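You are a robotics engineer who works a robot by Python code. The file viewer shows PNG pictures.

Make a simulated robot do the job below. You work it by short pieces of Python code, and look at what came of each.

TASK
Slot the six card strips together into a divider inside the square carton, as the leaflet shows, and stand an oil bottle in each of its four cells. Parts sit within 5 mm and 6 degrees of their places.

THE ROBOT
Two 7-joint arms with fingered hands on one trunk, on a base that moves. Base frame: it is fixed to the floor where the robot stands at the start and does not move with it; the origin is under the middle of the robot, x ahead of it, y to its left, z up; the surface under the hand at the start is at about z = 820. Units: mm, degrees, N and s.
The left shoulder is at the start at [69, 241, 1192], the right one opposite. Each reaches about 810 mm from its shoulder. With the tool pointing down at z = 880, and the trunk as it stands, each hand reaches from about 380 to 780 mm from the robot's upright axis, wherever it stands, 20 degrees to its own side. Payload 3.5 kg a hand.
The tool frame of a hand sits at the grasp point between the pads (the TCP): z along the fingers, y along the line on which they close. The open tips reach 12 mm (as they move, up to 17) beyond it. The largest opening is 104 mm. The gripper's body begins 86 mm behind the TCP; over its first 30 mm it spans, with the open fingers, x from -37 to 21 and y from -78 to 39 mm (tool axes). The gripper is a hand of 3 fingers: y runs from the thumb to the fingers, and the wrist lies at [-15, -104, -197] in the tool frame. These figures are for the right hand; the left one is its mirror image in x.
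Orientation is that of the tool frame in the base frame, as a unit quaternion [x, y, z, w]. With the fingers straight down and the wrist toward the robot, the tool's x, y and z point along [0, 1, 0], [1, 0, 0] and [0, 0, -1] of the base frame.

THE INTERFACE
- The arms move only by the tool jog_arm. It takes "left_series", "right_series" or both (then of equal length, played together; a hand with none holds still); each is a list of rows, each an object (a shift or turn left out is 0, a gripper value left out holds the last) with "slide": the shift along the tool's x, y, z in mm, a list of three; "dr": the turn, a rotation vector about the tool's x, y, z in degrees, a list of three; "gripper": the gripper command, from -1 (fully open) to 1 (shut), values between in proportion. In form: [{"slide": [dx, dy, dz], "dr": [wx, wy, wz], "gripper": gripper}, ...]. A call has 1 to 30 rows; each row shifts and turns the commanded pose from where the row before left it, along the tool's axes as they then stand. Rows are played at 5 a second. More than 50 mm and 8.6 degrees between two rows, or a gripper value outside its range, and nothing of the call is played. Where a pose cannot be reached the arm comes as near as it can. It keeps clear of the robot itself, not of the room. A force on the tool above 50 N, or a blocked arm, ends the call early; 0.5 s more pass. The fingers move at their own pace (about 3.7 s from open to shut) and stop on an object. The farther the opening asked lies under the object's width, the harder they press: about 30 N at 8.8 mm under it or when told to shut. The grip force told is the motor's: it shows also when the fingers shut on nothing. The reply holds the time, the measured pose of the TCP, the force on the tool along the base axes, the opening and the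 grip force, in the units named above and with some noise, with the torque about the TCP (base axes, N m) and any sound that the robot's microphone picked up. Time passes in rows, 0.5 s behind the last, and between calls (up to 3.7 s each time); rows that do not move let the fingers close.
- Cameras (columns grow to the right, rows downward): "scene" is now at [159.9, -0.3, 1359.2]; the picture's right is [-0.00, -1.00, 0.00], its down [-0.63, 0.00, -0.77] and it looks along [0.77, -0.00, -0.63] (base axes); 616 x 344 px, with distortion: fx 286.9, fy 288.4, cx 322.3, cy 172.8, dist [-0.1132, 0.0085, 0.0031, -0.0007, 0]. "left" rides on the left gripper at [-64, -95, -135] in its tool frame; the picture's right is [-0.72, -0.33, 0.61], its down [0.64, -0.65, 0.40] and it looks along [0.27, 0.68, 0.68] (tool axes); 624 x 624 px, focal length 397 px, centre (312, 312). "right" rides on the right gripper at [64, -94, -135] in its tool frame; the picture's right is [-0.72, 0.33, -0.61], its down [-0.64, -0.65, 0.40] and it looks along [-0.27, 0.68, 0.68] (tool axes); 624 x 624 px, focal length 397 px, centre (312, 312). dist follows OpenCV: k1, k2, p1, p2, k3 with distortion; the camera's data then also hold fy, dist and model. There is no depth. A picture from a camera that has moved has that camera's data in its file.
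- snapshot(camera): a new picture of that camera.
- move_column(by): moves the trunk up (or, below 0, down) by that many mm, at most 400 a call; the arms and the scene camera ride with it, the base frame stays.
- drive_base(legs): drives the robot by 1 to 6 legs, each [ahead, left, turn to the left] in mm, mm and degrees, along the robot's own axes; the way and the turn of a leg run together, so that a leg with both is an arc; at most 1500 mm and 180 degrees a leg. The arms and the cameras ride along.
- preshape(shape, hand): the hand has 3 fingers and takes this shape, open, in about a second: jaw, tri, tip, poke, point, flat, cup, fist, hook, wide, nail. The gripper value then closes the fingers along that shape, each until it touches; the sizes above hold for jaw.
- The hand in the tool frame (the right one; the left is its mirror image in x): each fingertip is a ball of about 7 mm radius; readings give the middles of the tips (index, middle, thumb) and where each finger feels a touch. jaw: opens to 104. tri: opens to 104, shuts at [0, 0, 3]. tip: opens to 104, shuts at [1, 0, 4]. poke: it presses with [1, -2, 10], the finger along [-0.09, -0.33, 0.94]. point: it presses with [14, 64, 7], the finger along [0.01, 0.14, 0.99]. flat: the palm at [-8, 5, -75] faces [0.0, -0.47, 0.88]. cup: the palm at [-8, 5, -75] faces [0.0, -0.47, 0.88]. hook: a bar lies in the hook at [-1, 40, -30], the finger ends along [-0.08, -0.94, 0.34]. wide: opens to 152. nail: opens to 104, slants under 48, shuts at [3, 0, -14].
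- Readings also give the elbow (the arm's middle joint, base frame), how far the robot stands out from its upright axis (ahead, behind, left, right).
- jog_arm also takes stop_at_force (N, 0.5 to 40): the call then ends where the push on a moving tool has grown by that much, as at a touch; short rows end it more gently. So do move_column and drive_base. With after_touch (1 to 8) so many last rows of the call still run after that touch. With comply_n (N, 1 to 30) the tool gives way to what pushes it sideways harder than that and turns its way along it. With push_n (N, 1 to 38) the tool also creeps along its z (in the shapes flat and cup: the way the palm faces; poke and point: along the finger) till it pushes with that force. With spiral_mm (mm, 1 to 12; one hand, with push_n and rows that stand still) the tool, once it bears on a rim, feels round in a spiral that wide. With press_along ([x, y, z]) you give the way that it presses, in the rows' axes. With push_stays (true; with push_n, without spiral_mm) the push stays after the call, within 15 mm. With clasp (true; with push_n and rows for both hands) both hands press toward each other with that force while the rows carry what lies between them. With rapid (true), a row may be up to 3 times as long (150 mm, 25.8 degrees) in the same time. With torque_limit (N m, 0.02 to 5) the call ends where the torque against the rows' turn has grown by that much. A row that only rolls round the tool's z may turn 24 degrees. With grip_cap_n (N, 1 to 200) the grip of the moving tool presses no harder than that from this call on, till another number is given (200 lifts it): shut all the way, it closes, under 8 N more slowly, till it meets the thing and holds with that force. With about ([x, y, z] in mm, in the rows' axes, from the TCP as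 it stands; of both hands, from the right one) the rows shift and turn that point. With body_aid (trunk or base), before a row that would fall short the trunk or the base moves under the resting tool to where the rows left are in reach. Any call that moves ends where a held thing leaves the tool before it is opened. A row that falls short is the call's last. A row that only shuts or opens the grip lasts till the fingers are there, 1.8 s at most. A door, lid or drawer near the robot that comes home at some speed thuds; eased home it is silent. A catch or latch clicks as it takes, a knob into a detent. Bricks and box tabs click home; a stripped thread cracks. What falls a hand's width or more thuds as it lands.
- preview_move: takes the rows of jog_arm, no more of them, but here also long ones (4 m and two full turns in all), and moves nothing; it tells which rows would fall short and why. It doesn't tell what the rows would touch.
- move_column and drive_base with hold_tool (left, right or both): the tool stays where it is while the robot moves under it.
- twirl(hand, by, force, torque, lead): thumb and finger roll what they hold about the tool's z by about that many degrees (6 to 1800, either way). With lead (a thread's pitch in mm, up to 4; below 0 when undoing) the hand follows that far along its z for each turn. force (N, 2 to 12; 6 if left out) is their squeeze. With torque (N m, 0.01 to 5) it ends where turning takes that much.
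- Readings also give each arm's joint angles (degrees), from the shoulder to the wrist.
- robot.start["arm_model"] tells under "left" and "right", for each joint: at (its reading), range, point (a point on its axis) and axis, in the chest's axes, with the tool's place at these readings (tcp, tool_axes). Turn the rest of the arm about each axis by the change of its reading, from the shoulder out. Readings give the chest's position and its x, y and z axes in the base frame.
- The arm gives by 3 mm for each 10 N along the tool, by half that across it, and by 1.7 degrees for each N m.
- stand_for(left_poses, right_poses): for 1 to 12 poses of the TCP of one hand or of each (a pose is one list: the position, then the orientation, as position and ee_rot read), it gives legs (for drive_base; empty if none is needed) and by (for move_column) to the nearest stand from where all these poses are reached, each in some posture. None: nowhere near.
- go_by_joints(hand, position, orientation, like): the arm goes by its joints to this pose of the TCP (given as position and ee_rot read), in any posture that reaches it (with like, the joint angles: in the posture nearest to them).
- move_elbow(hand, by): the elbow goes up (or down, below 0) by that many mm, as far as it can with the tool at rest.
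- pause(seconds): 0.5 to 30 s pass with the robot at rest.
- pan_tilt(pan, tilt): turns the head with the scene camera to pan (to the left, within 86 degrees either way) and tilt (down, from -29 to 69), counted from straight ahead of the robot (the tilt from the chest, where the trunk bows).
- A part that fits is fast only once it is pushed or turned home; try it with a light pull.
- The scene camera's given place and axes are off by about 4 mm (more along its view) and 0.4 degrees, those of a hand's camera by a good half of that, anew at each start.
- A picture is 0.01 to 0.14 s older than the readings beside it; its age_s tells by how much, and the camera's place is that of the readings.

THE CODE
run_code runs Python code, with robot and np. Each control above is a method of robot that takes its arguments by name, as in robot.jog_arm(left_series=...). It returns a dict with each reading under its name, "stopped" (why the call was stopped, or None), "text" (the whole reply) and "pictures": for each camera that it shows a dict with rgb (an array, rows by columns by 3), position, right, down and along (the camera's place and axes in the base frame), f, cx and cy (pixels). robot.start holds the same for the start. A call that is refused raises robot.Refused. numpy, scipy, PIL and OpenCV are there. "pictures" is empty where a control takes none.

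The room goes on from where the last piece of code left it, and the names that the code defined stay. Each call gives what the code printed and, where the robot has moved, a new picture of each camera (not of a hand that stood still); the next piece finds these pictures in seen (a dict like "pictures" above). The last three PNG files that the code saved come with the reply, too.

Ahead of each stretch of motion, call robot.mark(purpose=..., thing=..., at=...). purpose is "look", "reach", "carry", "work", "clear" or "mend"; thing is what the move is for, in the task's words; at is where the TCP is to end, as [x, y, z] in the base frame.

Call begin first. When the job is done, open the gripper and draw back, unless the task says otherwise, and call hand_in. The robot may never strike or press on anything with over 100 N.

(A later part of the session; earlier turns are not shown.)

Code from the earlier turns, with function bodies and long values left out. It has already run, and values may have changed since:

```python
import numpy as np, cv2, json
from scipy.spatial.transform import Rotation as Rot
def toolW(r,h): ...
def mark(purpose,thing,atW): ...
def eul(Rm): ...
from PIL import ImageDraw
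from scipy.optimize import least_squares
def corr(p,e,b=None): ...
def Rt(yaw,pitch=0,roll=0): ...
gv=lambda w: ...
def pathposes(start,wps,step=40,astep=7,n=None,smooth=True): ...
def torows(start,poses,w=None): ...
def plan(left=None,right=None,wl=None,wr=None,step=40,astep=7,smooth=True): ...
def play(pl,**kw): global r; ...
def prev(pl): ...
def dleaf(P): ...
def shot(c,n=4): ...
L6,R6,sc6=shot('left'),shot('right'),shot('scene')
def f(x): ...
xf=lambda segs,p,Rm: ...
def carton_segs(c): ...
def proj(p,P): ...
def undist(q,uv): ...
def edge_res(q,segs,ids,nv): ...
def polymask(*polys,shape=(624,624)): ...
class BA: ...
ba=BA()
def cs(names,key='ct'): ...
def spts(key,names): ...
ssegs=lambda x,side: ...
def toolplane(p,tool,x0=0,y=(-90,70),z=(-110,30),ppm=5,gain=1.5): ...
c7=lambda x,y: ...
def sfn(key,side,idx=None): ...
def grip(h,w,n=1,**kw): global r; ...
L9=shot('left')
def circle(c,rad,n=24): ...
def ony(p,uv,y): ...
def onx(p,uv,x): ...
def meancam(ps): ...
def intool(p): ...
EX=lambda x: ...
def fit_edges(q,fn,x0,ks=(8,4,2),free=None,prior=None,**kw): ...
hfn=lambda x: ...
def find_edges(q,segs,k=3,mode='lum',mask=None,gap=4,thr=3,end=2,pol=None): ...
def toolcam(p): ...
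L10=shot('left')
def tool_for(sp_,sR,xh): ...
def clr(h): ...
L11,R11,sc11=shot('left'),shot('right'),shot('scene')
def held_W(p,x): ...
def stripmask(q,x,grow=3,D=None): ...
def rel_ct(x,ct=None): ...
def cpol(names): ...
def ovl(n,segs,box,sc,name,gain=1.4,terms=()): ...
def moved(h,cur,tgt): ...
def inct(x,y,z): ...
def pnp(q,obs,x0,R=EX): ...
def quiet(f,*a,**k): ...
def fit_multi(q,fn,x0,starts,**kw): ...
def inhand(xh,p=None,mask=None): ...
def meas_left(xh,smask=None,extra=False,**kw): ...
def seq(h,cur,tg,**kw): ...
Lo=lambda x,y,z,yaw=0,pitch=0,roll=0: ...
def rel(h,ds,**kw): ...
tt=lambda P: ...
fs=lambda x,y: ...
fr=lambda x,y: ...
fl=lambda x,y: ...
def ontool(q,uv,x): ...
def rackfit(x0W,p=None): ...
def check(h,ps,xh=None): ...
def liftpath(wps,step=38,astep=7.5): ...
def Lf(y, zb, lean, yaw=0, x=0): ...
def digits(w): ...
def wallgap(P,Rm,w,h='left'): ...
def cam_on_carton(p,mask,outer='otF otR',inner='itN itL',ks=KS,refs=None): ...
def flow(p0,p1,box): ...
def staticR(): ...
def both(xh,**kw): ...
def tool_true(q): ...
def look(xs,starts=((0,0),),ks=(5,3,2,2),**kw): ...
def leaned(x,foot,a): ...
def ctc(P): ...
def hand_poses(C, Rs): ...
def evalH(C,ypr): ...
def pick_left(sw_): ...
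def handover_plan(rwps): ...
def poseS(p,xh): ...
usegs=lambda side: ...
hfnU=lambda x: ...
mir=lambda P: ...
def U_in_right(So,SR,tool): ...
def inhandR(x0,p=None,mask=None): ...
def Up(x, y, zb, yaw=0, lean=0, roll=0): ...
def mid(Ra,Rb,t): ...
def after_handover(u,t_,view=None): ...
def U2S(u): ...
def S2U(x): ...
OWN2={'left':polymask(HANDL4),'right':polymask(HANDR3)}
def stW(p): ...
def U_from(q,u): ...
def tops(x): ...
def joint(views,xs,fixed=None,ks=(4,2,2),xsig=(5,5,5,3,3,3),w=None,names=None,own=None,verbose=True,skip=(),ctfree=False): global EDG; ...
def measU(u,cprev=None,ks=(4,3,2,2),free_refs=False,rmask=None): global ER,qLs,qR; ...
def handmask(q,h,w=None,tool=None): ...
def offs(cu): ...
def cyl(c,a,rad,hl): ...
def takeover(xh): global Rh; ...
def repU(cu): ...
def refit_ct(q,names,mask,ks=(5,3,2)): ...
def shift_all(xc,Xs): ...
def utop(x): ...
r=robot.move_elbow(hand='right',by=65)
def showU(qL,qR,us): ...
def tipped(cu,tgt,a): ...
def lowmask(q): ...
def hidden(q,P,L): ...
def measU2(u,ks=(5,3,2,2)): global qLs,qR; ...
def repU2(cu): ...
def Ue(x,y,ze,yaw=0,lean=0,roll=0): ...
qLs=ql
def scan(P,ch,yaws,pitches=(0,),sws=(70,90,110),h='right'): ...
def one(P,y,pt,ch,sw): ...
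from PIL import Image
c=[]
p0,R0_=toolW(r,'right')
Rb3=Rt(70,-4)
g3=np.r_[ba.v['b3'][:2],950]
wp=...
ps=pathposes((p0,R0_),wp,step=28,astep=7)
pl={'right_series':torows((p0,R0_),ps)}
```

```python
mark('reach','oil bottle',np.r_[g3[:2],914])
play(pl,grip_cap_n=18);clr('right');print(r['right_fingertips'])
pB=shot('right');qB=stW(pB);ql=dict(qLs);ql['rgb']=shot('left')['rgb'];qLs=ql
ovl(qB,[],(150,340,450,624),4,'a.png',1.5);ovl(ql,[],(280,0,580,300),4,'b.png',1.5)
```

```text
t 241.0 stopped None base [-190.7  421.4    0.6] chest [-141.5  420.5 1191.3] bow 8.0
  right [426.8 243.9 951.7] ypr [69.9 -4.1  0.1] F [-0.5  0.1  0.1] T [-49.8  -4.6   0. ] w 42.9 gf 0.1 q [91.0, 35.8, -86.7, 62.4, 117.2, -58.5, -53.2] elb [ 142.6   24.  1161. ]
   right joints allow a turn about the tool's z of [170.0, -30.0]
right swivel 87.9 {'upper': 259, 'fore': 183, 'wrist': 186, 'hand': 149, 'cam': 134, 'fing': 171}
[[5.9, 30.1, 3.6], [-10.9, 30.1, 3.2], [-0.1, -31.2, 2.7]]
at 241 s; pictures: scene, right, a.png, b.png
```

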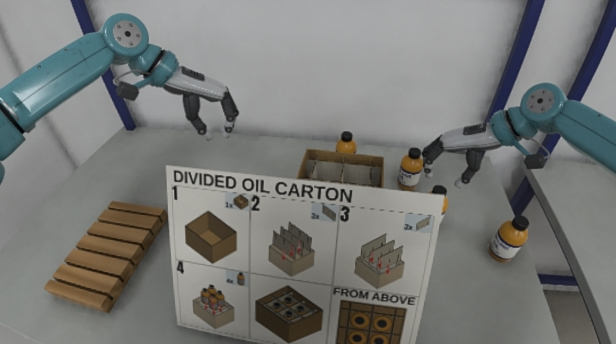

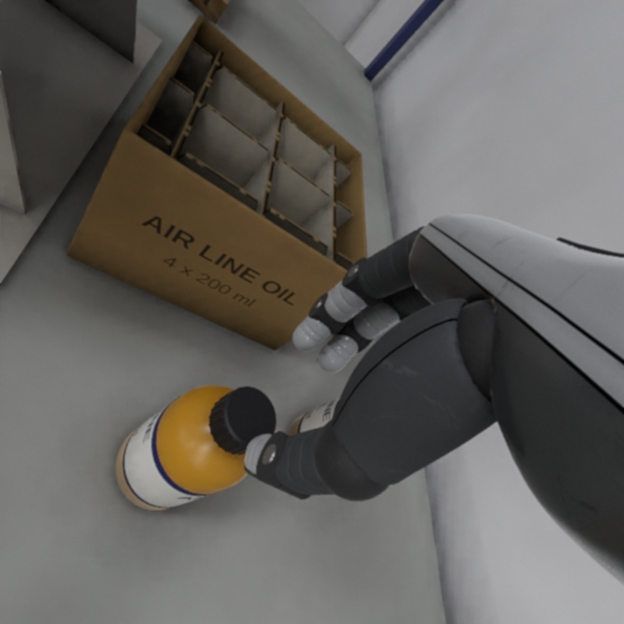

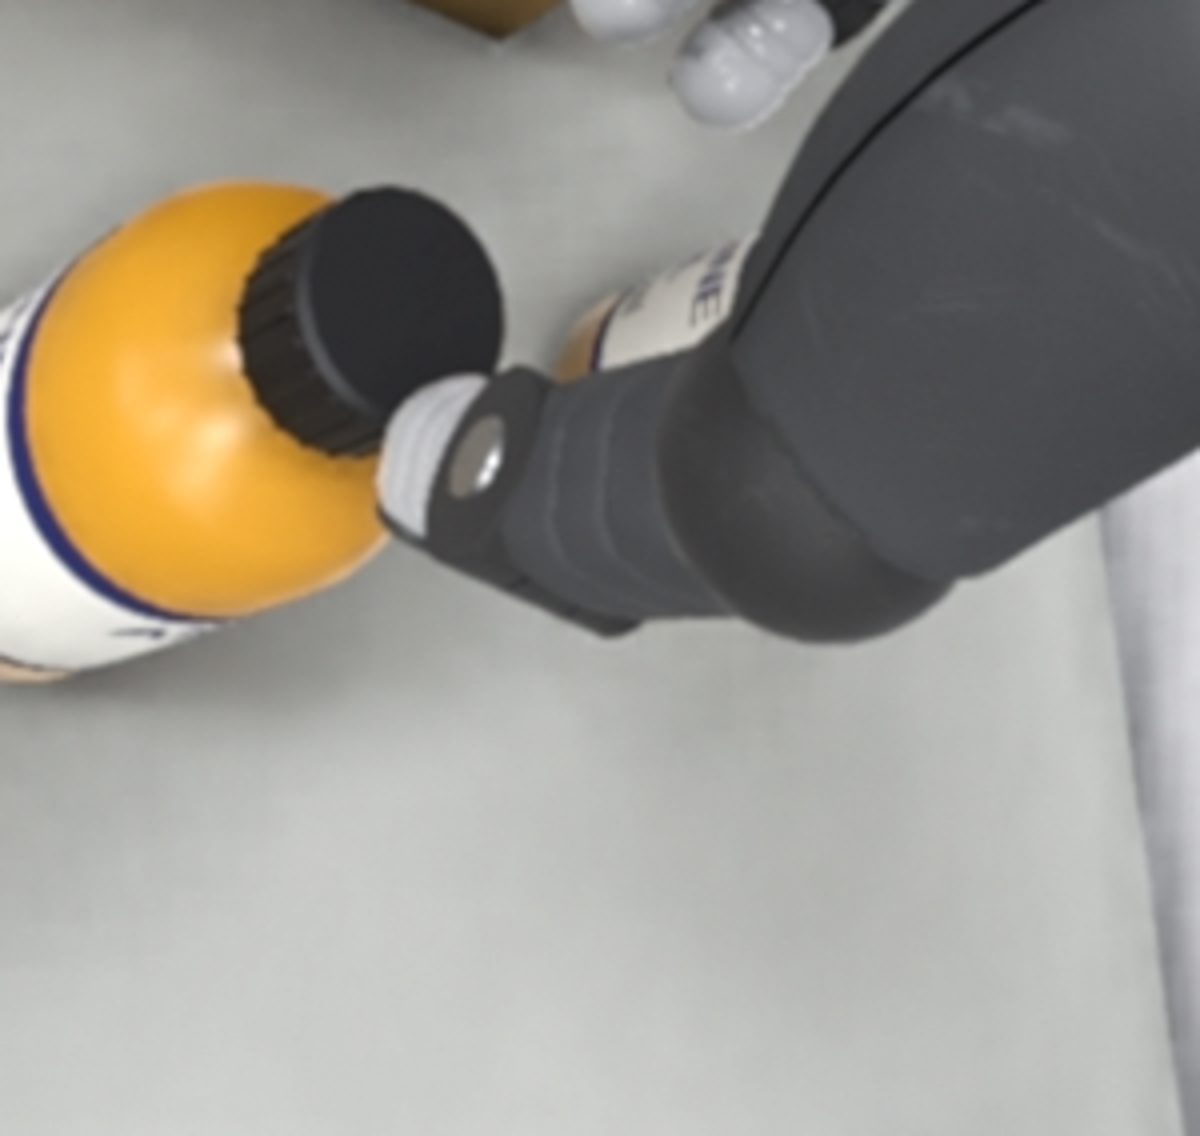

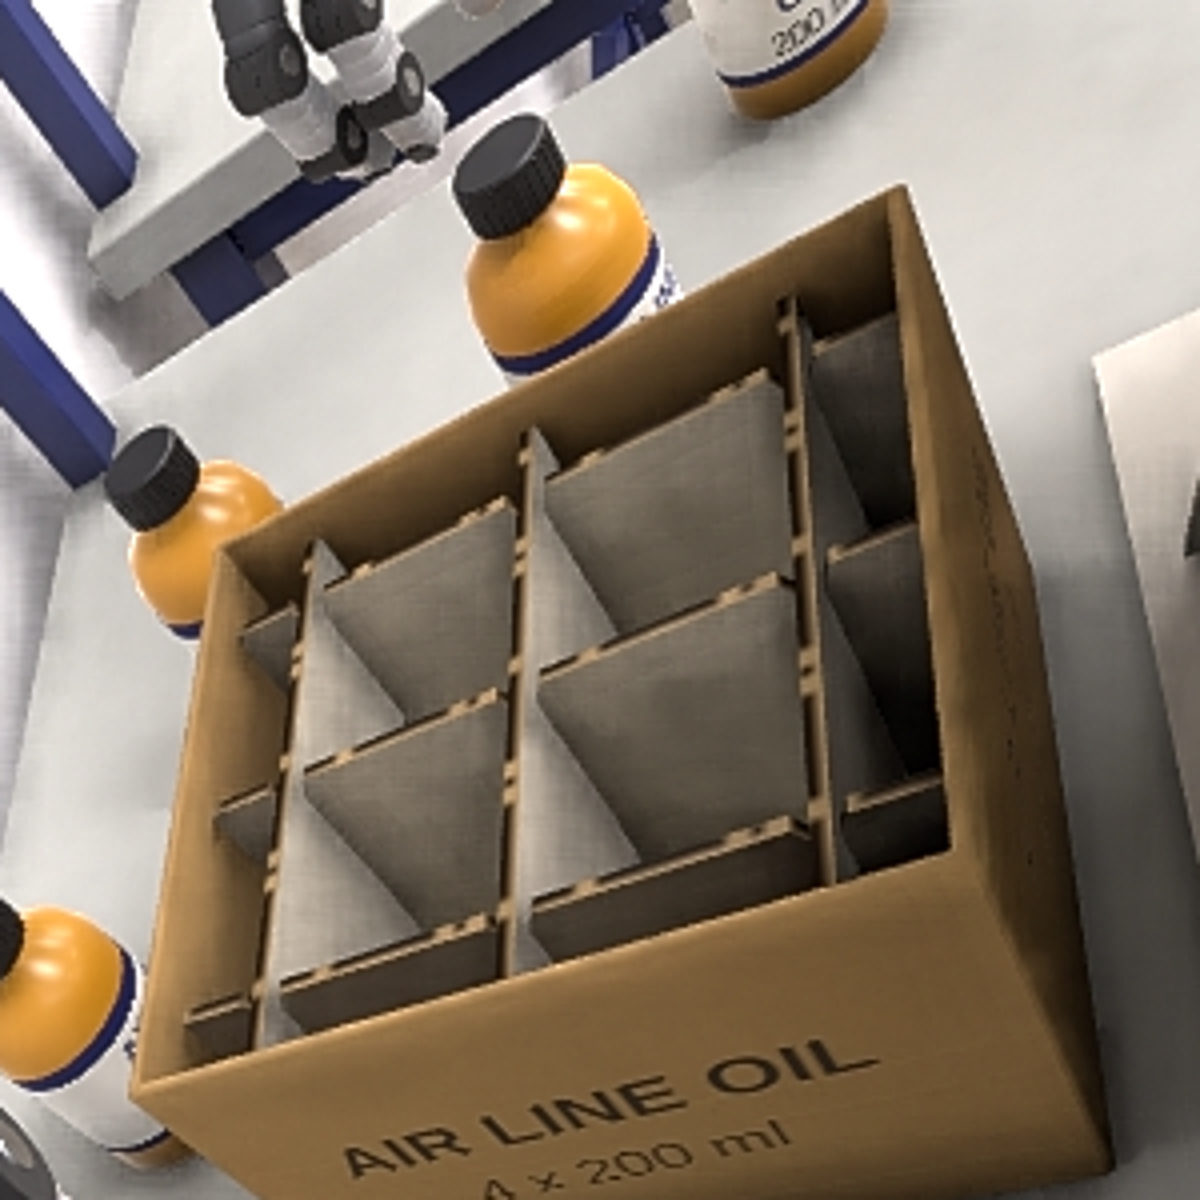

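```python
import cv2
TH=np.linspace(0,2*np.pi,48,endpoint=False);CIR=np.c_[np.cos(TH),np.sin(TH),0*TH]
def bparts(x,bp):
    R,H,zs,hs,ex,Rc,hc=bp;M=Rot.from_rotvec(np.radians([x[3],x[4],0])).as_matrix()
    t=np.linspace(0,1,9)[1:];body=[(R-2,0),(R-.5,1),(R,2.5),(R,zs)]+[(R-(R-11)*a**ex,zs+hs*a) for a in t]
    cap=[(Rc,H-hc),(Rc,H-1),(Rc-1,H)]
    return [np.concatenate([CIR*a+[0,0,b-H] for a,b in pr])@M.T+x[:3] for pr in(body,cap)]
def hull(q,P):
    uv=proj(q,P);h=cv2.convexHull(uv.astype(np.float32),returnPoints=False)[:,0];h=uv[h];d=np.roll(h,-1,0)-h;l=np.linalg.norm(d,axis=1);n=np.c_[d[:,1],-d[:,0]]/np.maximum(l,1e-9)[:,None]
    n*=np.sign(((h-h.mean(0))*n).sum(1))[:,None];return h,d,l,n
def hdist(H_,uv):
    h,d,l,n=H_;return ((uv[:,None]-h[None])*n[None]).sum(2).max(1)
from scipy.ndimage import map_coordinates,gaussian_filter
def sil_edges(q,parts,k,mask):
    im=gaussian_filter(q['rgb'].astype(float),(.6,.6,0));Hs=[hull(q,P) for P in parts];out=[]
    for j,(h,d,l,n) in enumerate(Hs):
        s=np.arange(0,l.sum(),2.5);c=np.r_[0,np.cumsum(l)];i=np.searchsorted(c,s,side='right')-1;pts=h[i]+d[i]*((s-c[i])/l[i])[:,None];nn=n[i]
        ok=(pts>k+2).all(1)&(pts[:,0]<im.shape[1]-k-3)&(pts[:,1]<im.shape[0]-k-3)
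        if j==0:ok&=hdist(Hs[1],pts)>k+2
        pts,nn=pts[ok],nn[ok];ok=~mask[pts[:,1].astype(int),pts[:,0].astype(int)];pts,nn=pts[ok],nn[ok]
        t=np.arange(-k-.5,k+.51,.25);S=pts[:,None]+nn[:,None]*t[None,:,None]-PXO
        pr=np.stack([map_coordinates(im[...,c_],[S[...,1],S[...,0]],order=1) for c_ in range(3)],-1)
        g=np.linalg.norm(pr[:,4:]-pr[:,:-4],axis=2);a=g.argmax(1);ok=(a>0)&(a<g.shape[1]-1)&(g.max(1)>7)
        out.append((pts+nn*t[2:-2][a][:,None])[ok])
    return out
print(list(carton_segs(ba.v['ct'])))
```

```text
['otR', 'itR', 'obR', 'ibR', 'ovNR', 'ivNR', 'otF', 'itF', 'obF', 'ibF', 'ovFR', 'ivFR', 'otL', 'itL', 'obL', 'ibL', 'ovFL', 'ivFL', 'otN', 'itN', 'obN', 'ibN', 'ovNL', 'ivNL']
at 241 s; pictures: none, as the robot has not moved
```

```python
PXO=.5
LAT=np.array([0,0,0,0,-9.4])  # x offset, y offset, skew of uppers, skew of lowers, top height
def latP(a,b,L=None):
    L=LAT if L is None else L;return inct(a+L[0]-np.radians(L[2])*b,b+L[1]+np.radians(L[3])*a,L[4])
def latsegs(q,L=None,both=False):
    c=ctc(q['position']);S=[]
    for v in(-65,0,65):
        for a,b in((-59,-6),(6,59)):
            for s_ in((-1,1) if both else (np.sign(c[0]-v),) if abs(c[0]-v)>12 else ()):S.append([latP(v+2*s_,a,L),latP(v+2*s_,b,L)])
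            for s_ in((-1,1) if both else (np.sign(c[1]-v),) if abs(c[1]-v)>12 else ()):S.append([latP(a,v+2*s_,L),latP(b,v+2*s_,L)])
    return np.array(S)
def chroma(q):
    im=gaussian_filter(q['rgb'].astype(float),(.5,.5,0));c=200*(im[...,0]-im[...,2])/(im[...,0]+im[...,2]+8)-im[...,2]*.5;return dict(q,rgb=np.dstack([c,c,c]))
def lat_edges(q,k,mask,L=None):
    S=latsegs(q,L);ids,uv=find_edges(chroma(q),S,k=k,mode='red',mask=mask,pol=[np.array([0,0,-1.])]*len(S),gap=4,thr=3);return ids,uv
def regct(q,mask,names,ks=(6,4,2),s=1.5,ret=False):
    e=np.zeros(6);sig=np.array([2,2,2,.15,.15,.15])*s;nm=names.split()
    for k in ks:
        qq=corr(q,e);S=latsegs(qq);ids,uv=lat_edges(qq,k,mask);n1=undist(qq,uv);C=cs(names)(ba.v);i2,uv2=find_edges(qq,C,k=k,mode='sat',mask=mask,pol=cpol(names),gap=6);n2=undist(qq,uv2)
        o=least_squares(lambda e:np.r_[edge_res(corr(q,e),S,ids,n1),.7*edge_res(corr(q,e),C,i2,n2),.7*e/sig],e,loss='soft_l1',f_scale=.4,x_scale=sig);e=o.x
    print('view',e.round(2).tolist(),'n',len(ids),len(i2),'med',np.median(np.abs(o.fun)).round(2));return corr(q,e)
mL=OWN2['left']
for k in(4,2,2):
    ids,uv=lat_edges(ql,k,mL,LAT);n1=undist(ql,uv)
    o=least_squares(lambda L:np.r_[edge_res(ql,latsegs(ql,L),ids,n1),3*(L[4]+9.4)],LAT,loss='soft_l1',f_scale=.4);LAT=o.x
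print('lattice',LAT.round(2).tolist(),len(ids),np.median(np.abs(o.fun)))
HOPEN=[(236,470),(240,430),(275,422),(325,418),(335,378),(284,352),(292,310),(345,260),(420,210),(624,210),(624,624),(570,560),(490,440),(375,510),(300,506)]
mR=polymask(HOPEN);qBc=regct(qB,mR,'otL otF otN obR ovNR')
BP=np.array([27,114,80,20,2,14,14.]);xb=np.r_[ba.v['b3'][:2],915,0,0]
mL3=polymask([(395,95),(455,62),(624,0),(624,624),(0,624)])
z=np.r_[xb[:2],BP]
for k in(7,4,2,2):
    X=lambda z:np.r_[z[:2],800.9+z[3],0,0]
    E=[(q,sil_edges(q,bparts(X(z),z[2:]),k if q is qBc else min(k,3),m)) for q,m in((qBc,mR),(ql,mL3))]
    o=least_squares(lambda z:np.concatenate([hdist(hull(q,P),uv) for q,e in E for P,uv in zip(bparts(X(z),z[2:]),e)]),z,loss='soft_l1',f_scale=.4,diff_step=1e-4);z=o.x
    print(z.round(2).tolist(),len(o.fun),np.median(np.abs(o.fun)).round(2))
BP=z[2:];xb=X(z)
def ovb(q,xs,box,sc,name,gain=1.4,segs=()):
    ovl(q,list(segs),box,sc,name,gain);im=Image.open(name);d=ImageDraw.Draw(im)
    for x in xs:
        for P in bparts(x,BP):
            h,dd,l,n=hull(q,P)
            for a,b,ll in zip(h,dd,l):
                for t in np.arange(0,ll,3)/max(ll,1e-6):
                    u_=(a+b*t-box[:2])*sc;d.ellipse([u_[0]-1,u_[1]-1,u_[0]+1,u_[1]+1],fill=(255,0,0))
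    im.save(name)
ovb(qBc,[xb],(50,0,400,530),2.6,'a.png',1.5,list(latsegs(qBc))+cs('otL otF otN obR ovNR')(ba.v));ovb(ql,[xb],(280,0,580,300),4,'b.png',1.5,latsegs(ql))
```

```text
lattice [0.79, -1.33, 0.14, 0.82, -8.67] 141 0.28837721105511654
view [4.25, -0.5, 3.34, 0.0, -0.2, -0.62] n 147 133 med 0.24
[433.59, 244.05, 27.99, 114.16, 76.49, 16.54, 1.83, 15.27, 13.26] 153 0.53
[433.89, 244.03, 28.15, 115.58, 76.01, 24.38, 1.79, 15.32, 14.53] 238 0.59
[433.89, 243.84, 28.23, 115.37, 75.2, 24.66, 2.03, 15.59, 13.45] 234 0.44
[433.99, 243.83, 28.32, 115.18, 74.47, 25.81, 2.08, 15.68, 13.16] 234 0.49
at 241 s; pictures: a.png, b.png
```

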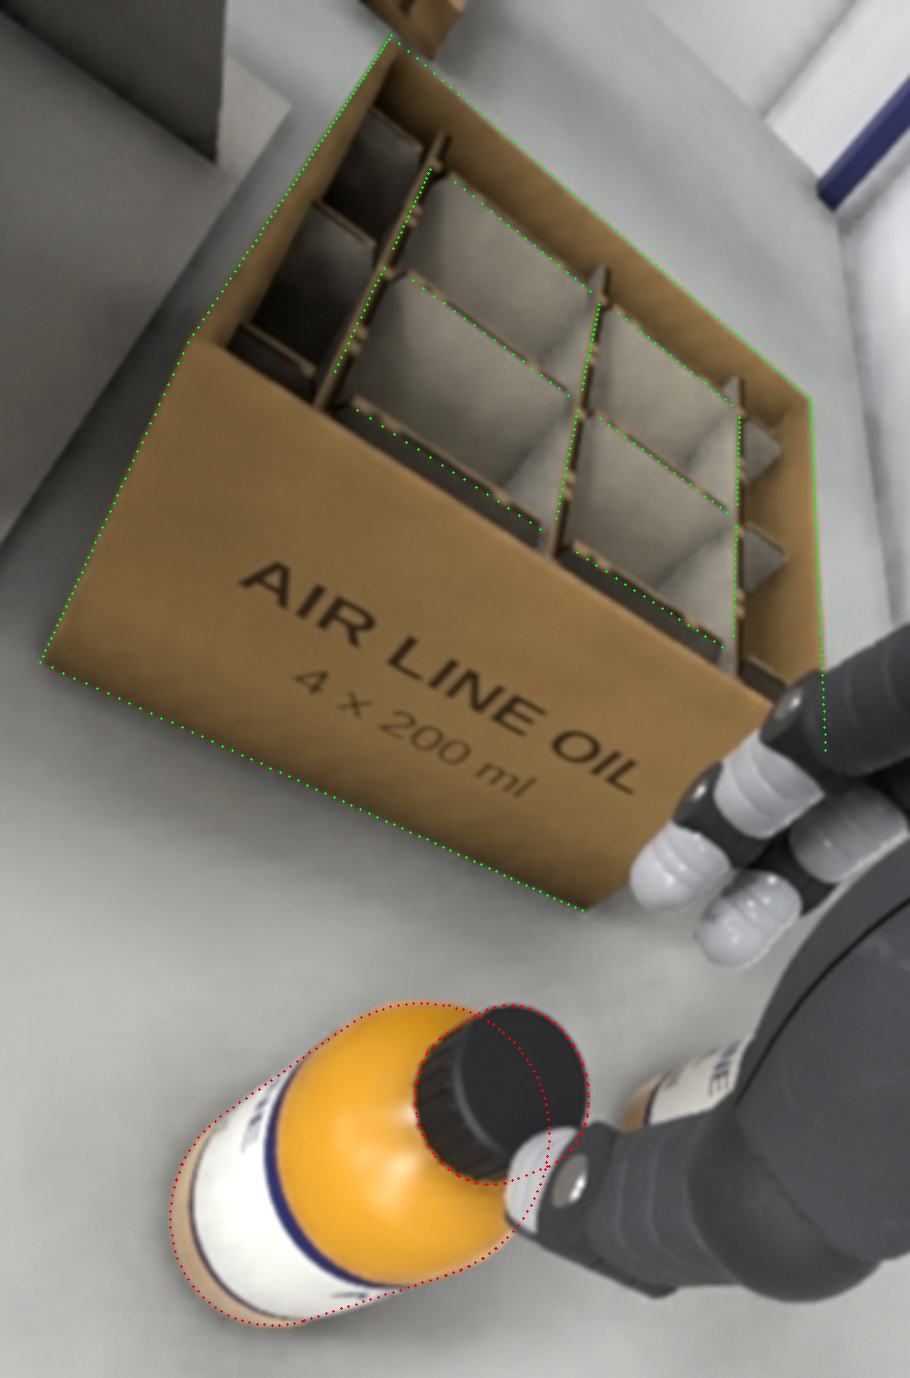

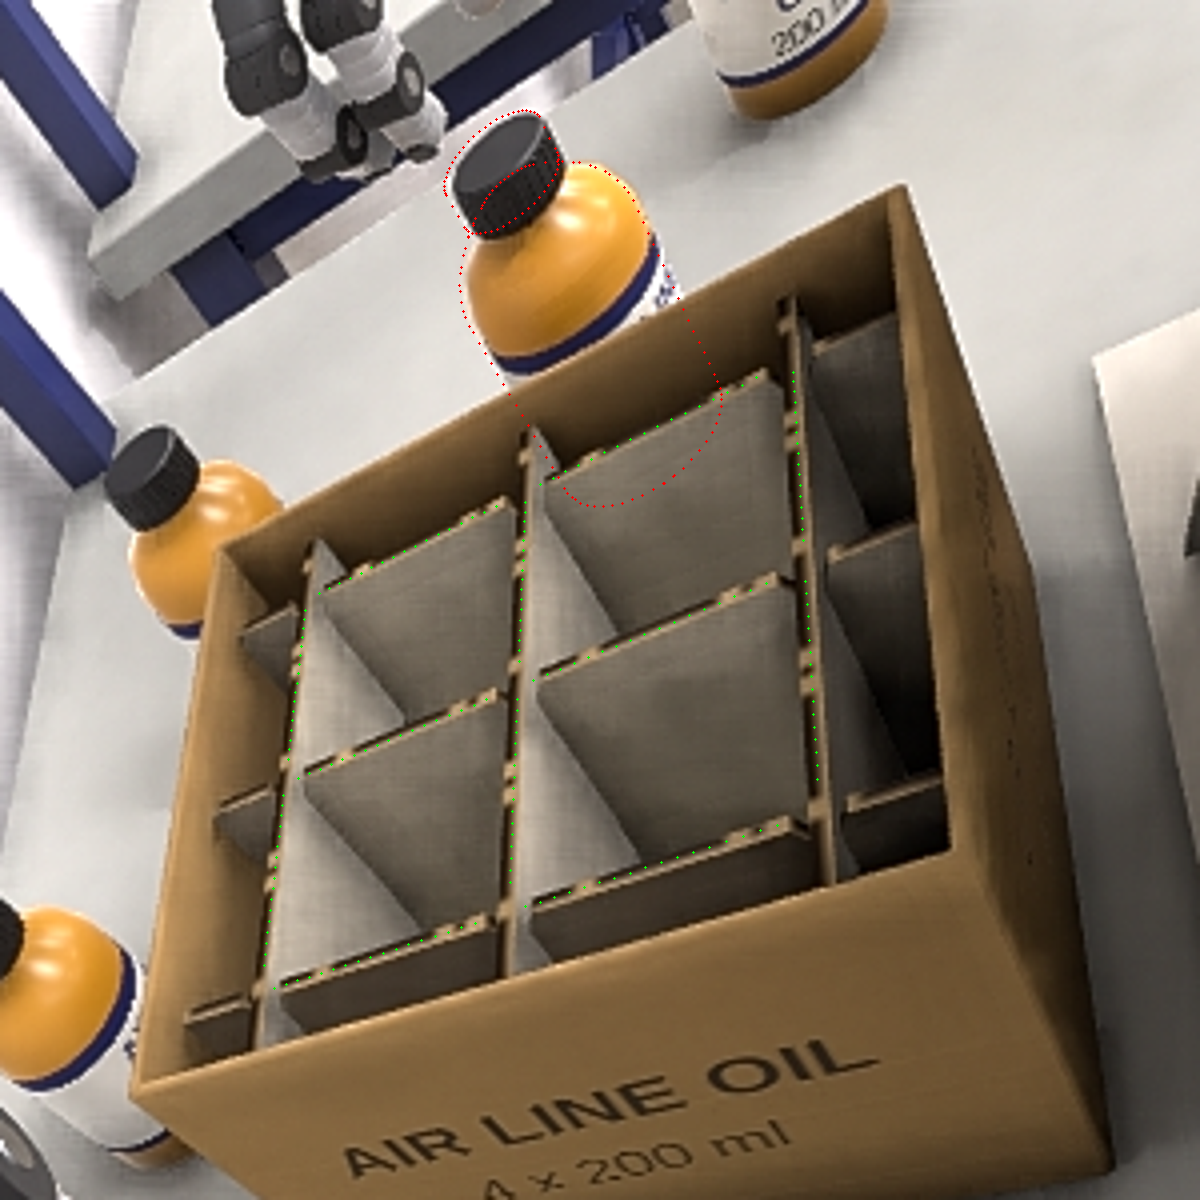

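```python
z=np.r_[xb[:2],BP,0,0]
for k in(3,2,2):
    X=lambda z,i:np.r_[z[:2]+i*z[9:11],800.9+z[3],0,0]
    E=[(i,q,sil_edges(q,bparts(X(z,i),z[2:9]),k,m)) for i,(q,m) in enumerate(((qBc,mR),(ql,mL3)))]
    o=least_squares(lambda z:np.r_[np.concatenate([hdist(hull(q,P),uv) for i,q,e in E for P,uv in zip(bparts(X(z,i),z[2:9]),e)]),.3*z[9:]],z,loss='soft_l1',f_scale=.3,jac='3-point');z=o.x
    print(z.round(2).tolist(),len(o.fun),np.median(np.abs(o.fun)).round(2))
BP=z[2:9];xb=X(z,0)
def fitb(views,x0,ks=(6,3,2,2),sig=(20,20,20,10,10),verbose=True):
    x=np.array(x0,float);x0=x.copy()
    for k in ks:
        E=[(q,sil_edges(q,bparts(x,BP),k,m)) for q,m in views]
        o=least_squares(lambda x:np.r_[np.concatenate([hdist(hull(q,P),uv) for q,e in E for P,uv in zip(bparts(x,BP),e) if len(uv)]),(x-x0)/np.array(sig)],x,loss='soft_l1',f_scale=.3,x_scale=np.minimum(sig,1));x=o.x
    if verbose:print('bottle',x.round(2).tolist(),'n',[len(uv) for q,e in E for uv in e],'med',np.median(np.abs(o.fun)).round(2))
    return x
Pt,Mt=tool_true(qBc);print(Pt,eul(Mt),'cap in tool',(xb[:3]-Pt)@Mt)
x_=fitb([(qB,mR)],np.r_[429,243,915,0,0],sig=(20,20,20,.01,.01));Pt0,Mt0=tool_true(qB);print('cap in tool',(x_[:3]-Pt0)@Mt0)
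ovb(qBc,[xb],(100,360,300,530),6,'a.png',1.5)
```

```text
[434.05, 243.91, 28.33, 115.61, 74.88, 28.19, 1.81, 15.45, 14.26, -2.6, 4.02] 238 0.3
[434.12, 243.98, 28.37, 115.65, 74.67, 29.8, 1.77, 15.36, 14.71, -2.62, 4.14] 248 0.34
[434.03, 243.89, 28.28, 115.83, 76.61, 32.47, 1.41, 15.37, 14.68, -2.56, 4.64] 249 0.31
[433.2 246.1 951.3] [70.4 -3.7 -0.2] cap in tool [-1.4 -4.  34.4]
bottle [429.25, 242.21, 915.6, 0.0, 0.0] n [122, 63] med 0.26
cap in tool [-1.2 -3.6 34.9]
at 241 s; pictures: a.png
```

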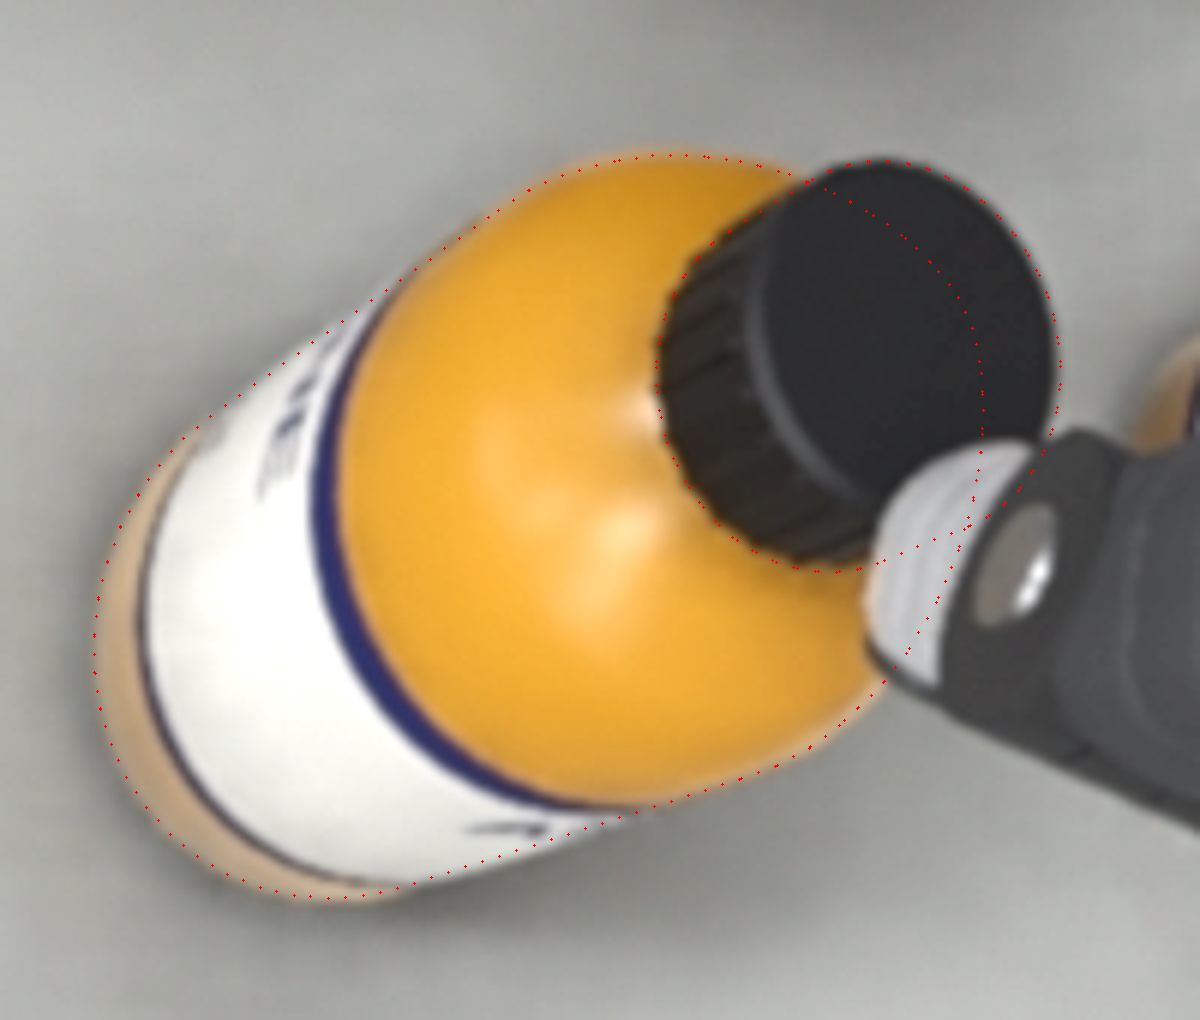

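```python
CG=np.array([-1.5,.3,-2.8])
def take_cap(ct_):
    P,Rm=toolW(r,'right');tp=P+Rm@(np.array(ct_)-CG)
    play(plan(right=[(tp+[0,0,16],Rm),(tp,Rm)],step=10),stop_at_force=3)
    if r['stopped']:return False
    grip('right',0,n=2);return True
take_cap([-1.3,-3.8,34.6])
pB=shot('right');ovl(stW(pB),[],(100,300,400,560),4,'a.png',1.5)
ql=dict(qLs);ql['rgb']=shot('left')['rgb'];ovl(ql,[],(340,0,490,130),7,'b.png',1.3)
```

```text
t 242.9 stopped None base [-190.7  421.4    0.6] chest [-141.4  420.4 1191.3] bow 8.0
  right [425.6 243.1 913.4] ypr [69.9 -4.   0.2] F [-1.2 -0.9  0.5] T [-6.6 27.5 30. ] w 42.9 gf 0.0 q [86.6, 34.9, -86.0, 60.6, 116.4, -56.1, -56.1] elb [ 138.4   32.5 1141.9]
   right joints allow a turn about the tool's z of [30.0, -20.0]
t 244.8 stopped None base [-190.7  421.4    0.6] chest [-141.4  420.4 1191.3] bow 8.0
  right [425.5 243.  913. ] ypr [69.9 -4.   0.2] F [ 0.7 -1.3  0.5] T [-5.2 -8.5 20. ] w 23.2 gf 12.5 q [86.6, 34.9, -86.0, 60.6, 116.4, -56.1, -56.0] elb [ 137.6   33.4 1138.5]
   left_mean force [0.06, 0.0, -0.05]
   right_mean force [0.15, 0.01, 0.19]
   right_touch [[5.4, 12.8, 3.9], [-7.2, 11.0, 2.9], [-1.7, -16.5, 2.8]]
   right joints allow a turn about the tool's z of [30.0, -20.0]
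  tips [[6.5, 17.6, 3.2], [-10.9, 15.9, 3.5], [-0.2, -21.0, 2.9]]
at 245 s; pictures: scene, right, a.png, b.png
```

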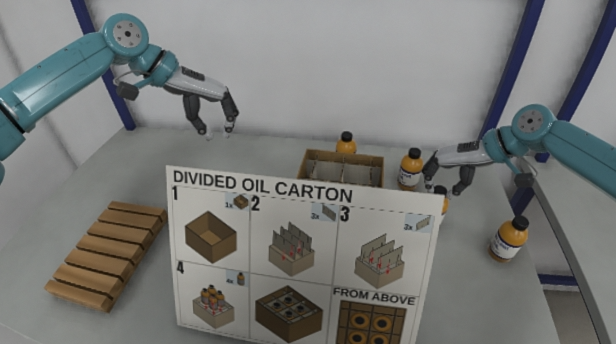

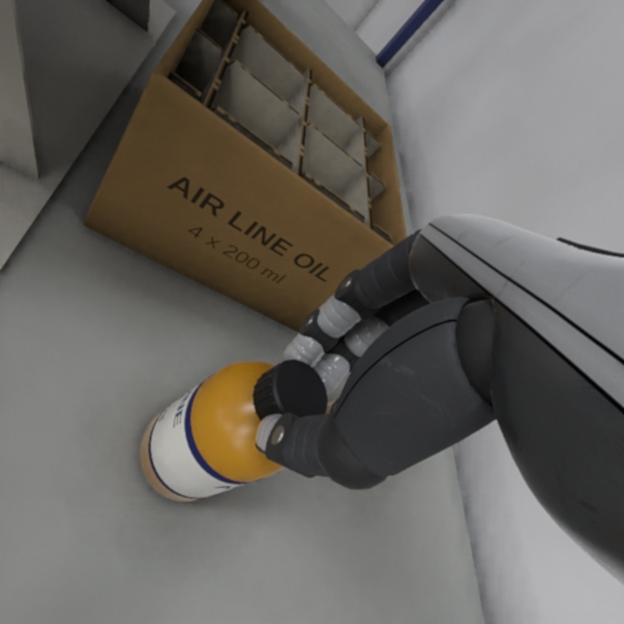

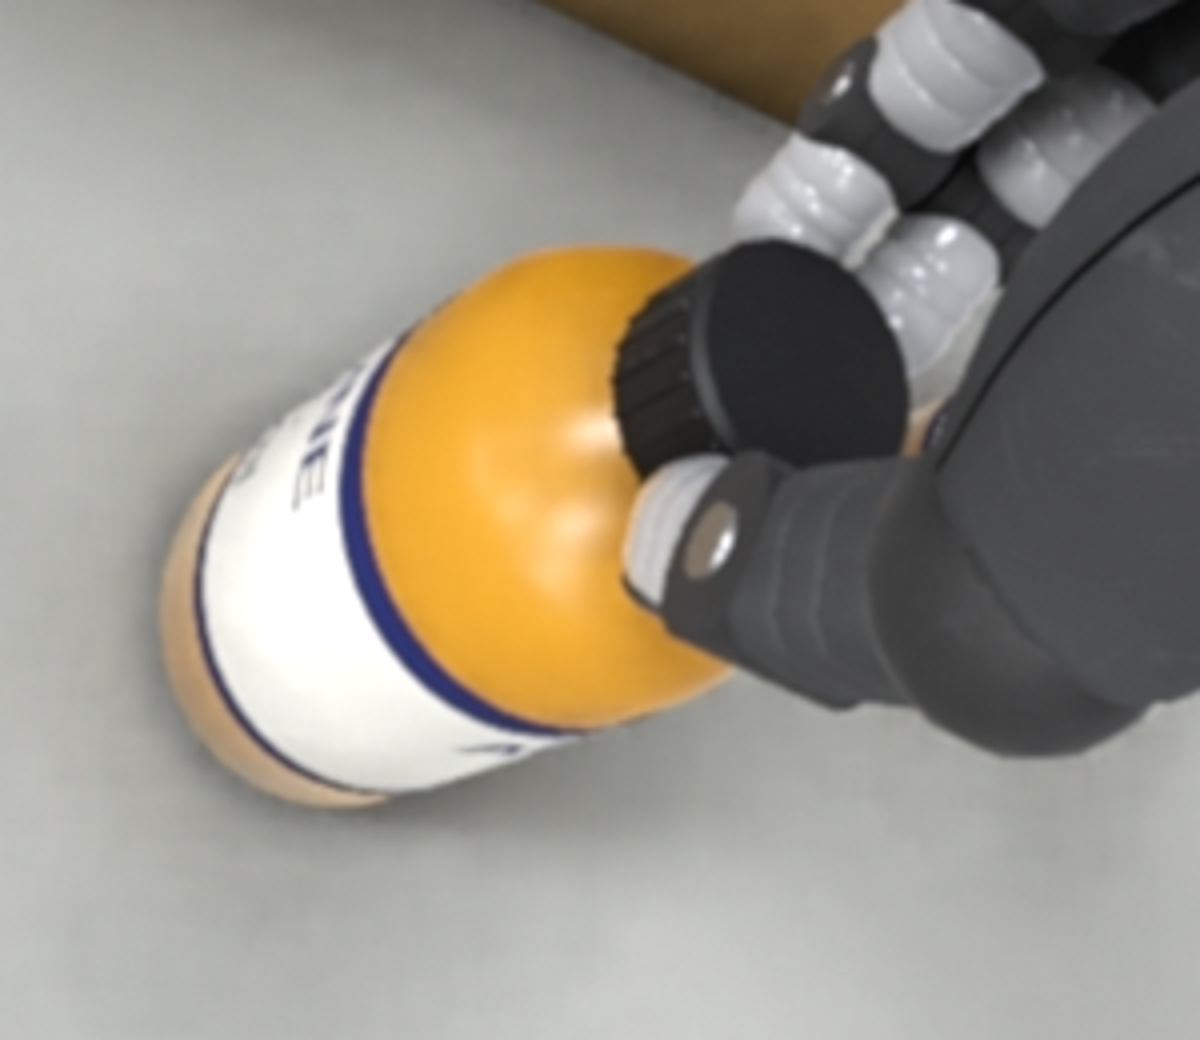

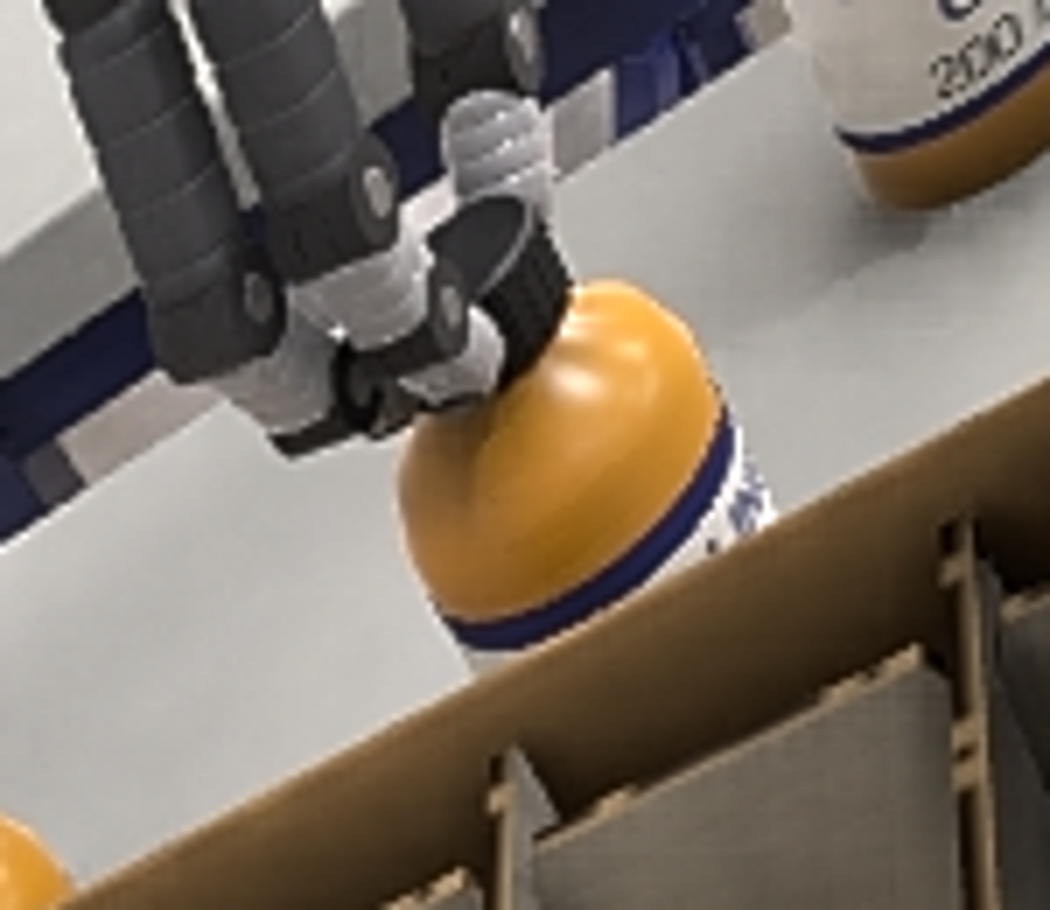

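```python
HCAP=[(250,450),(250,415),(285,405),(322,408),(322,378),(300,362),(276,362),(285,325),(345,260),(420,210),(624,210),(624,624),(570,560),(490,440),(375,500),(300,486)]
mC=polymask(HCAP)
def b2tool(x,q):
    P,M=tool_true(q);return np.r_[(x[:3]-P)@M,Rot.from_rotvec(np.radians([x[3],x[4],0])).apply([0,0,1.])@M]
def tool2b(t,q):
    P,M=tool_true(q);a=M@t[3:];return np.r_[P+M@t[:3],np.degrees([-np.arcsin(a[1]),np.arcsin(a[0])])]
qB=stW(pB);x_=fitb([(qB,mC)],x_);tb=b2tool(x_,qB);print(tb.round(3).tolist())
x_=fitb([(qB,mC)],np.r_[x_[:3],0,0],sig=(20,20,20,.01,.01));tb=b2tool(x_,qB);print(tb.round(3).tolist());qB0=qB;xB0=x_
mark('carry','oil bottle',inct(-32.5,-32.5,-7))
play(rel('right',[[0,0,3],[0,0,6],[0,0,6]]))
pB=shot('right');qB=stW(pB);x_=fitb([(qB,mC)],tool2b(tb,qB));tb=b2tool(x_,qB);print(tb.round(3).tolist())
ovb(qB,[x_],(100,300,400,560),4,'a.png',1.5)
```

```text
bottle [429.4, 241.19, 916.23, 0.34, -0.16] n [131, 26] med 0.25
[-1.913, -1.341, -4.232, 0.004, 0.063, -0.998]
bottle [429.92, 241.85, 915.58, 0.0, 0.0] n [130, 26] med 0.26
[-2.176, -0.596, -3.537, 0.003, 0.069, -0.998]
t 245.9 stopped None base [-190.7  421.4    0.6] chest [-141.3  420.4 1191.3] bow 8.0
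  right [427.6 243.1 928.9] ypr [69.9 -4.   0.2] F [-0.4  0.1 -1.7] T [-15.1  32.8   0. ] w 21.8 gf 17.6 q [88.0, 35.5, -85.5, 61.7, 116.0, -57.2, -54.5] elb [ 141.    31.  1147.3]
   right_touch [[4.8, 12.6, 3.8], [-8.9, 10.8, 4.2], [-1.7, -16.3, 2.8]]
   right joints allow a turn about the tool's z of [30.0, -30.0]
bottle [429.57, 241.74, 930.96, -0.05, -0.67] n [133, 26] med 0.27
[-1.911, -0.936, -3.655, 0.011, 0.067, -0.998]
at 246 s; pictures: scene, right, a.png
```

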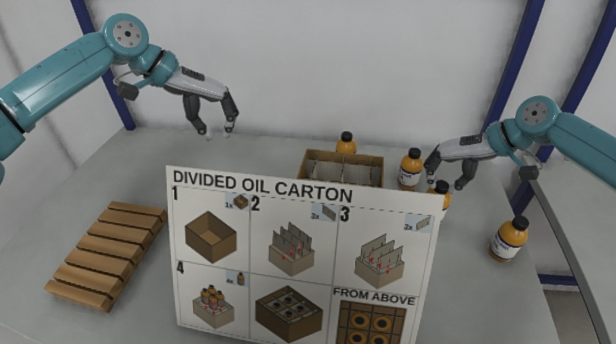

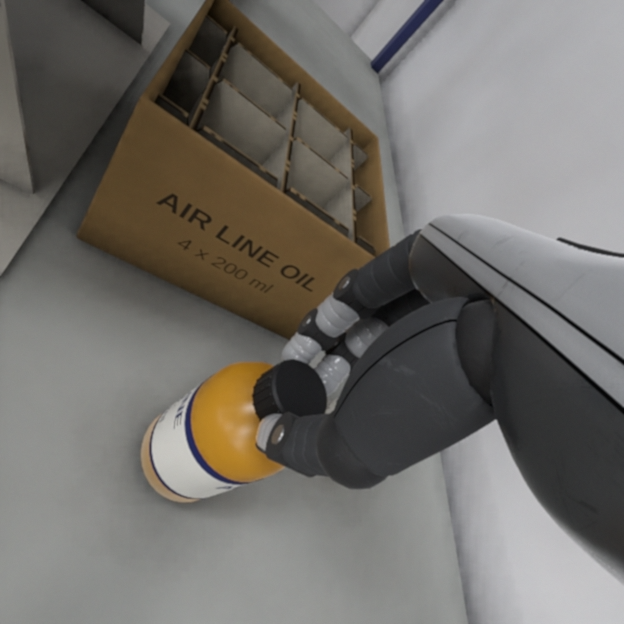

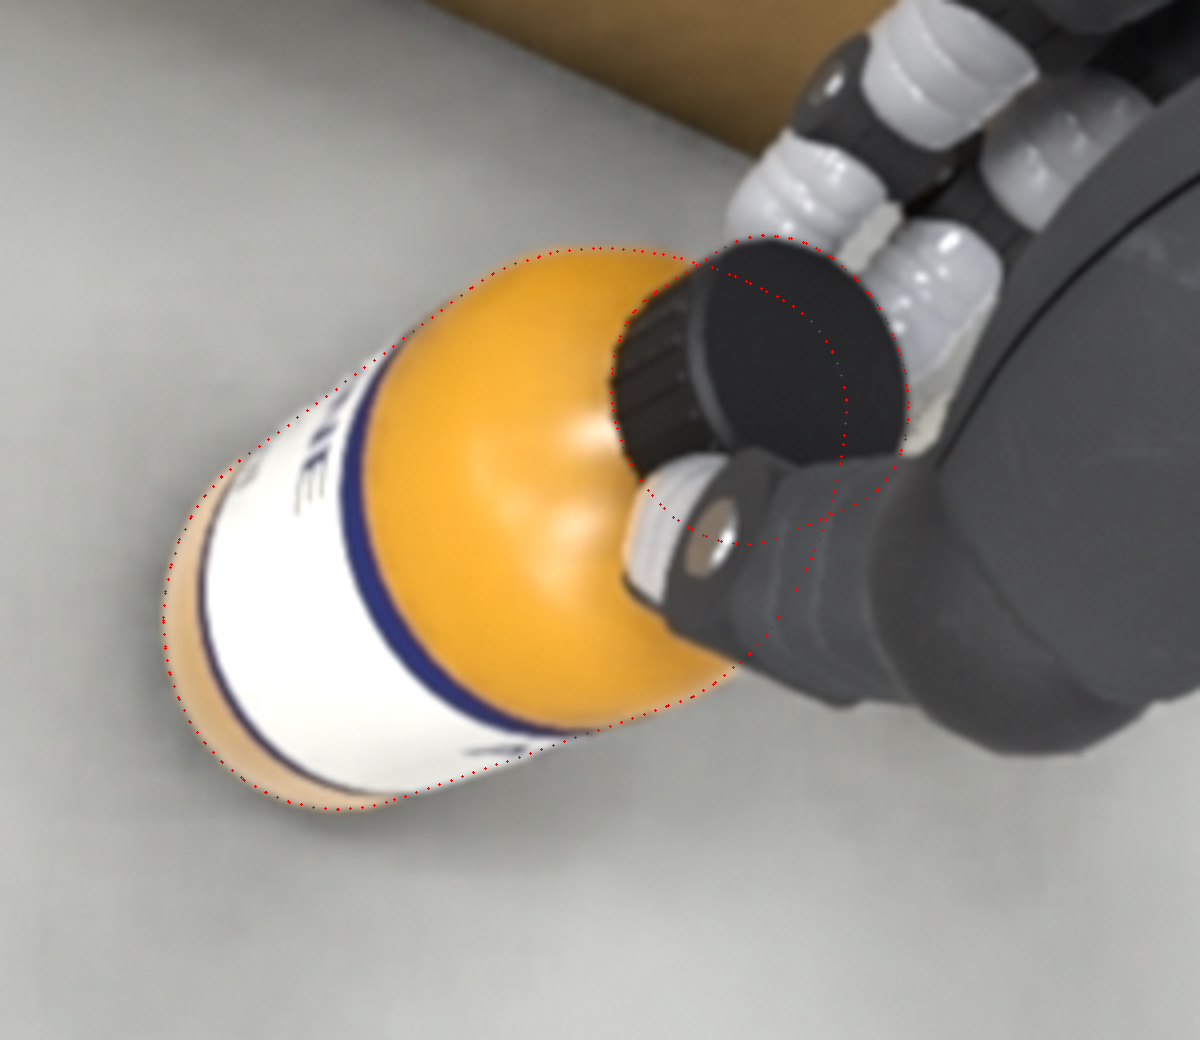

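```python
LAT=np.array([.2,-.3,0,.3,-9.4])
def overcell(cx,cy,zb,yaw,tb,off=(0,0,0)):
    Rm=Rt(yaw,-4);top=latP(cx,cy);top[2]=924.7+zb+BP[1];return top-Rm@tb[:3]-np.array(off),Rm
def bott_clear(ps,tb,others=()):
    o=[]
    for P,Rm in ps:
        c=P+Rm@tb[:3]-[0,0,BP[1]];a=ctc(c);d=np.linalg.norm(np.maximum(np.abs(a[:2])-93.6,0))-28;d=max(d,a[2])
        for b in others:d=min(d,max(np.linalg.norm(c[:2]-ba.v[b][:2])-56,c[2]-916))
        o.append(int(min(d,dleaf(np.linspace(c,c+[0,0,110],5)).min()-28)))
    print('bottle clearance',o);return min(o)
p0,R0_=toolW(r,'right');T=overcell(-32.5,-32.5,7,92,tb,(4,1,0))
ps=[(p0+[0,0,z],R0_) for z in(10,28)]
ps+=pathposes(ps[-1],[(p0+[0,15,105],R0_),(np.array([412,325,1068.]),mid(R0_,T[1],.5)),(T[0]+[0,-12,22],T[1]),T],step=26)
c=check('right',ps);c2=bott_clear(ps,tb,('b2','b4'));pl={'right_series':torows((p0,R0_),ps)};prev(pl)
if c>30 and c2>=6:
    play(pl);clr('right')
    pB=shot('right');qB=stW(pB);x_=fitb([(qB,mC)],tool2b(tb,qB));tb=b2tool(x_,qB);print(tb.round(3).tolist())
    ql=dict(qLs);ql['rgb']=shot('left')['rgb']
    ovb(qB,[x_],(50,200,450,624),3,'a.png',1.5,list(latsegs(qB))+cs('otL otF otN otR')(ba.v));ovb(ql,[x_],(280,0,580,300),4,'b.png',1.3,latsegs(ql))
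```

```text
leaflet clearance [136, 137, 136, 139, 143, 146, 143, 136, 131, 125, 118, 112, 107, 105] joint margin [47, 47, 47, 47, 47, 47, 46, 44, 43, 43, 41, 38, 35, 34] end swivel 84
bottle clearance [81, 81, 81, 79, 78, 72, 53, 31, 28, 30, 29, 26, 18, 6]
every row is in reach
right fingertips at the last pose, as now bent (base frame): [[1463.0, 34.0, 1040.0], [1470.0, 19.0, 1040.0], [1434.0, 8.0, 1039.0]]
t 249.1 stopped None base [-190.7  421.4    0.6] chest [-140.7  419.5 1192.2] bow 8.0
  right [ 383.7  430.7 1043.5] ypr [92.  -3.8 -0. ] F [ 0.7  0.7 -2.2] T [ 39.3 -12.4 -30. ] w 21.0 gf 17.6 q [100.1, 12.1, -84.2, 54.7, 119.8, -70.0, -53.1] elb [ 182.3  147.9 1203.5]
   right_touch [[4.6, 12.8, 3.7], [-9.5, 10.6, 2.8], [0.0, -15.8, 2.8]]
   right joints allow a turn about the tool's z of [170.0, -20.0]
right swivel 85.3 {'upper': 170, 'fore': 126, 'wrist': 178, 'hand': 105, 'cam': 104, 'fing': 105}
bottle [385.4, 426.96, 1048.89, 0.77, -1.43] n [134, 25] med 0.26
[-1.292, -2.438, -6.332, 0.025, 0.053, -0.998]
at 249 s; pictures: scene, right, a.png, b.png
```

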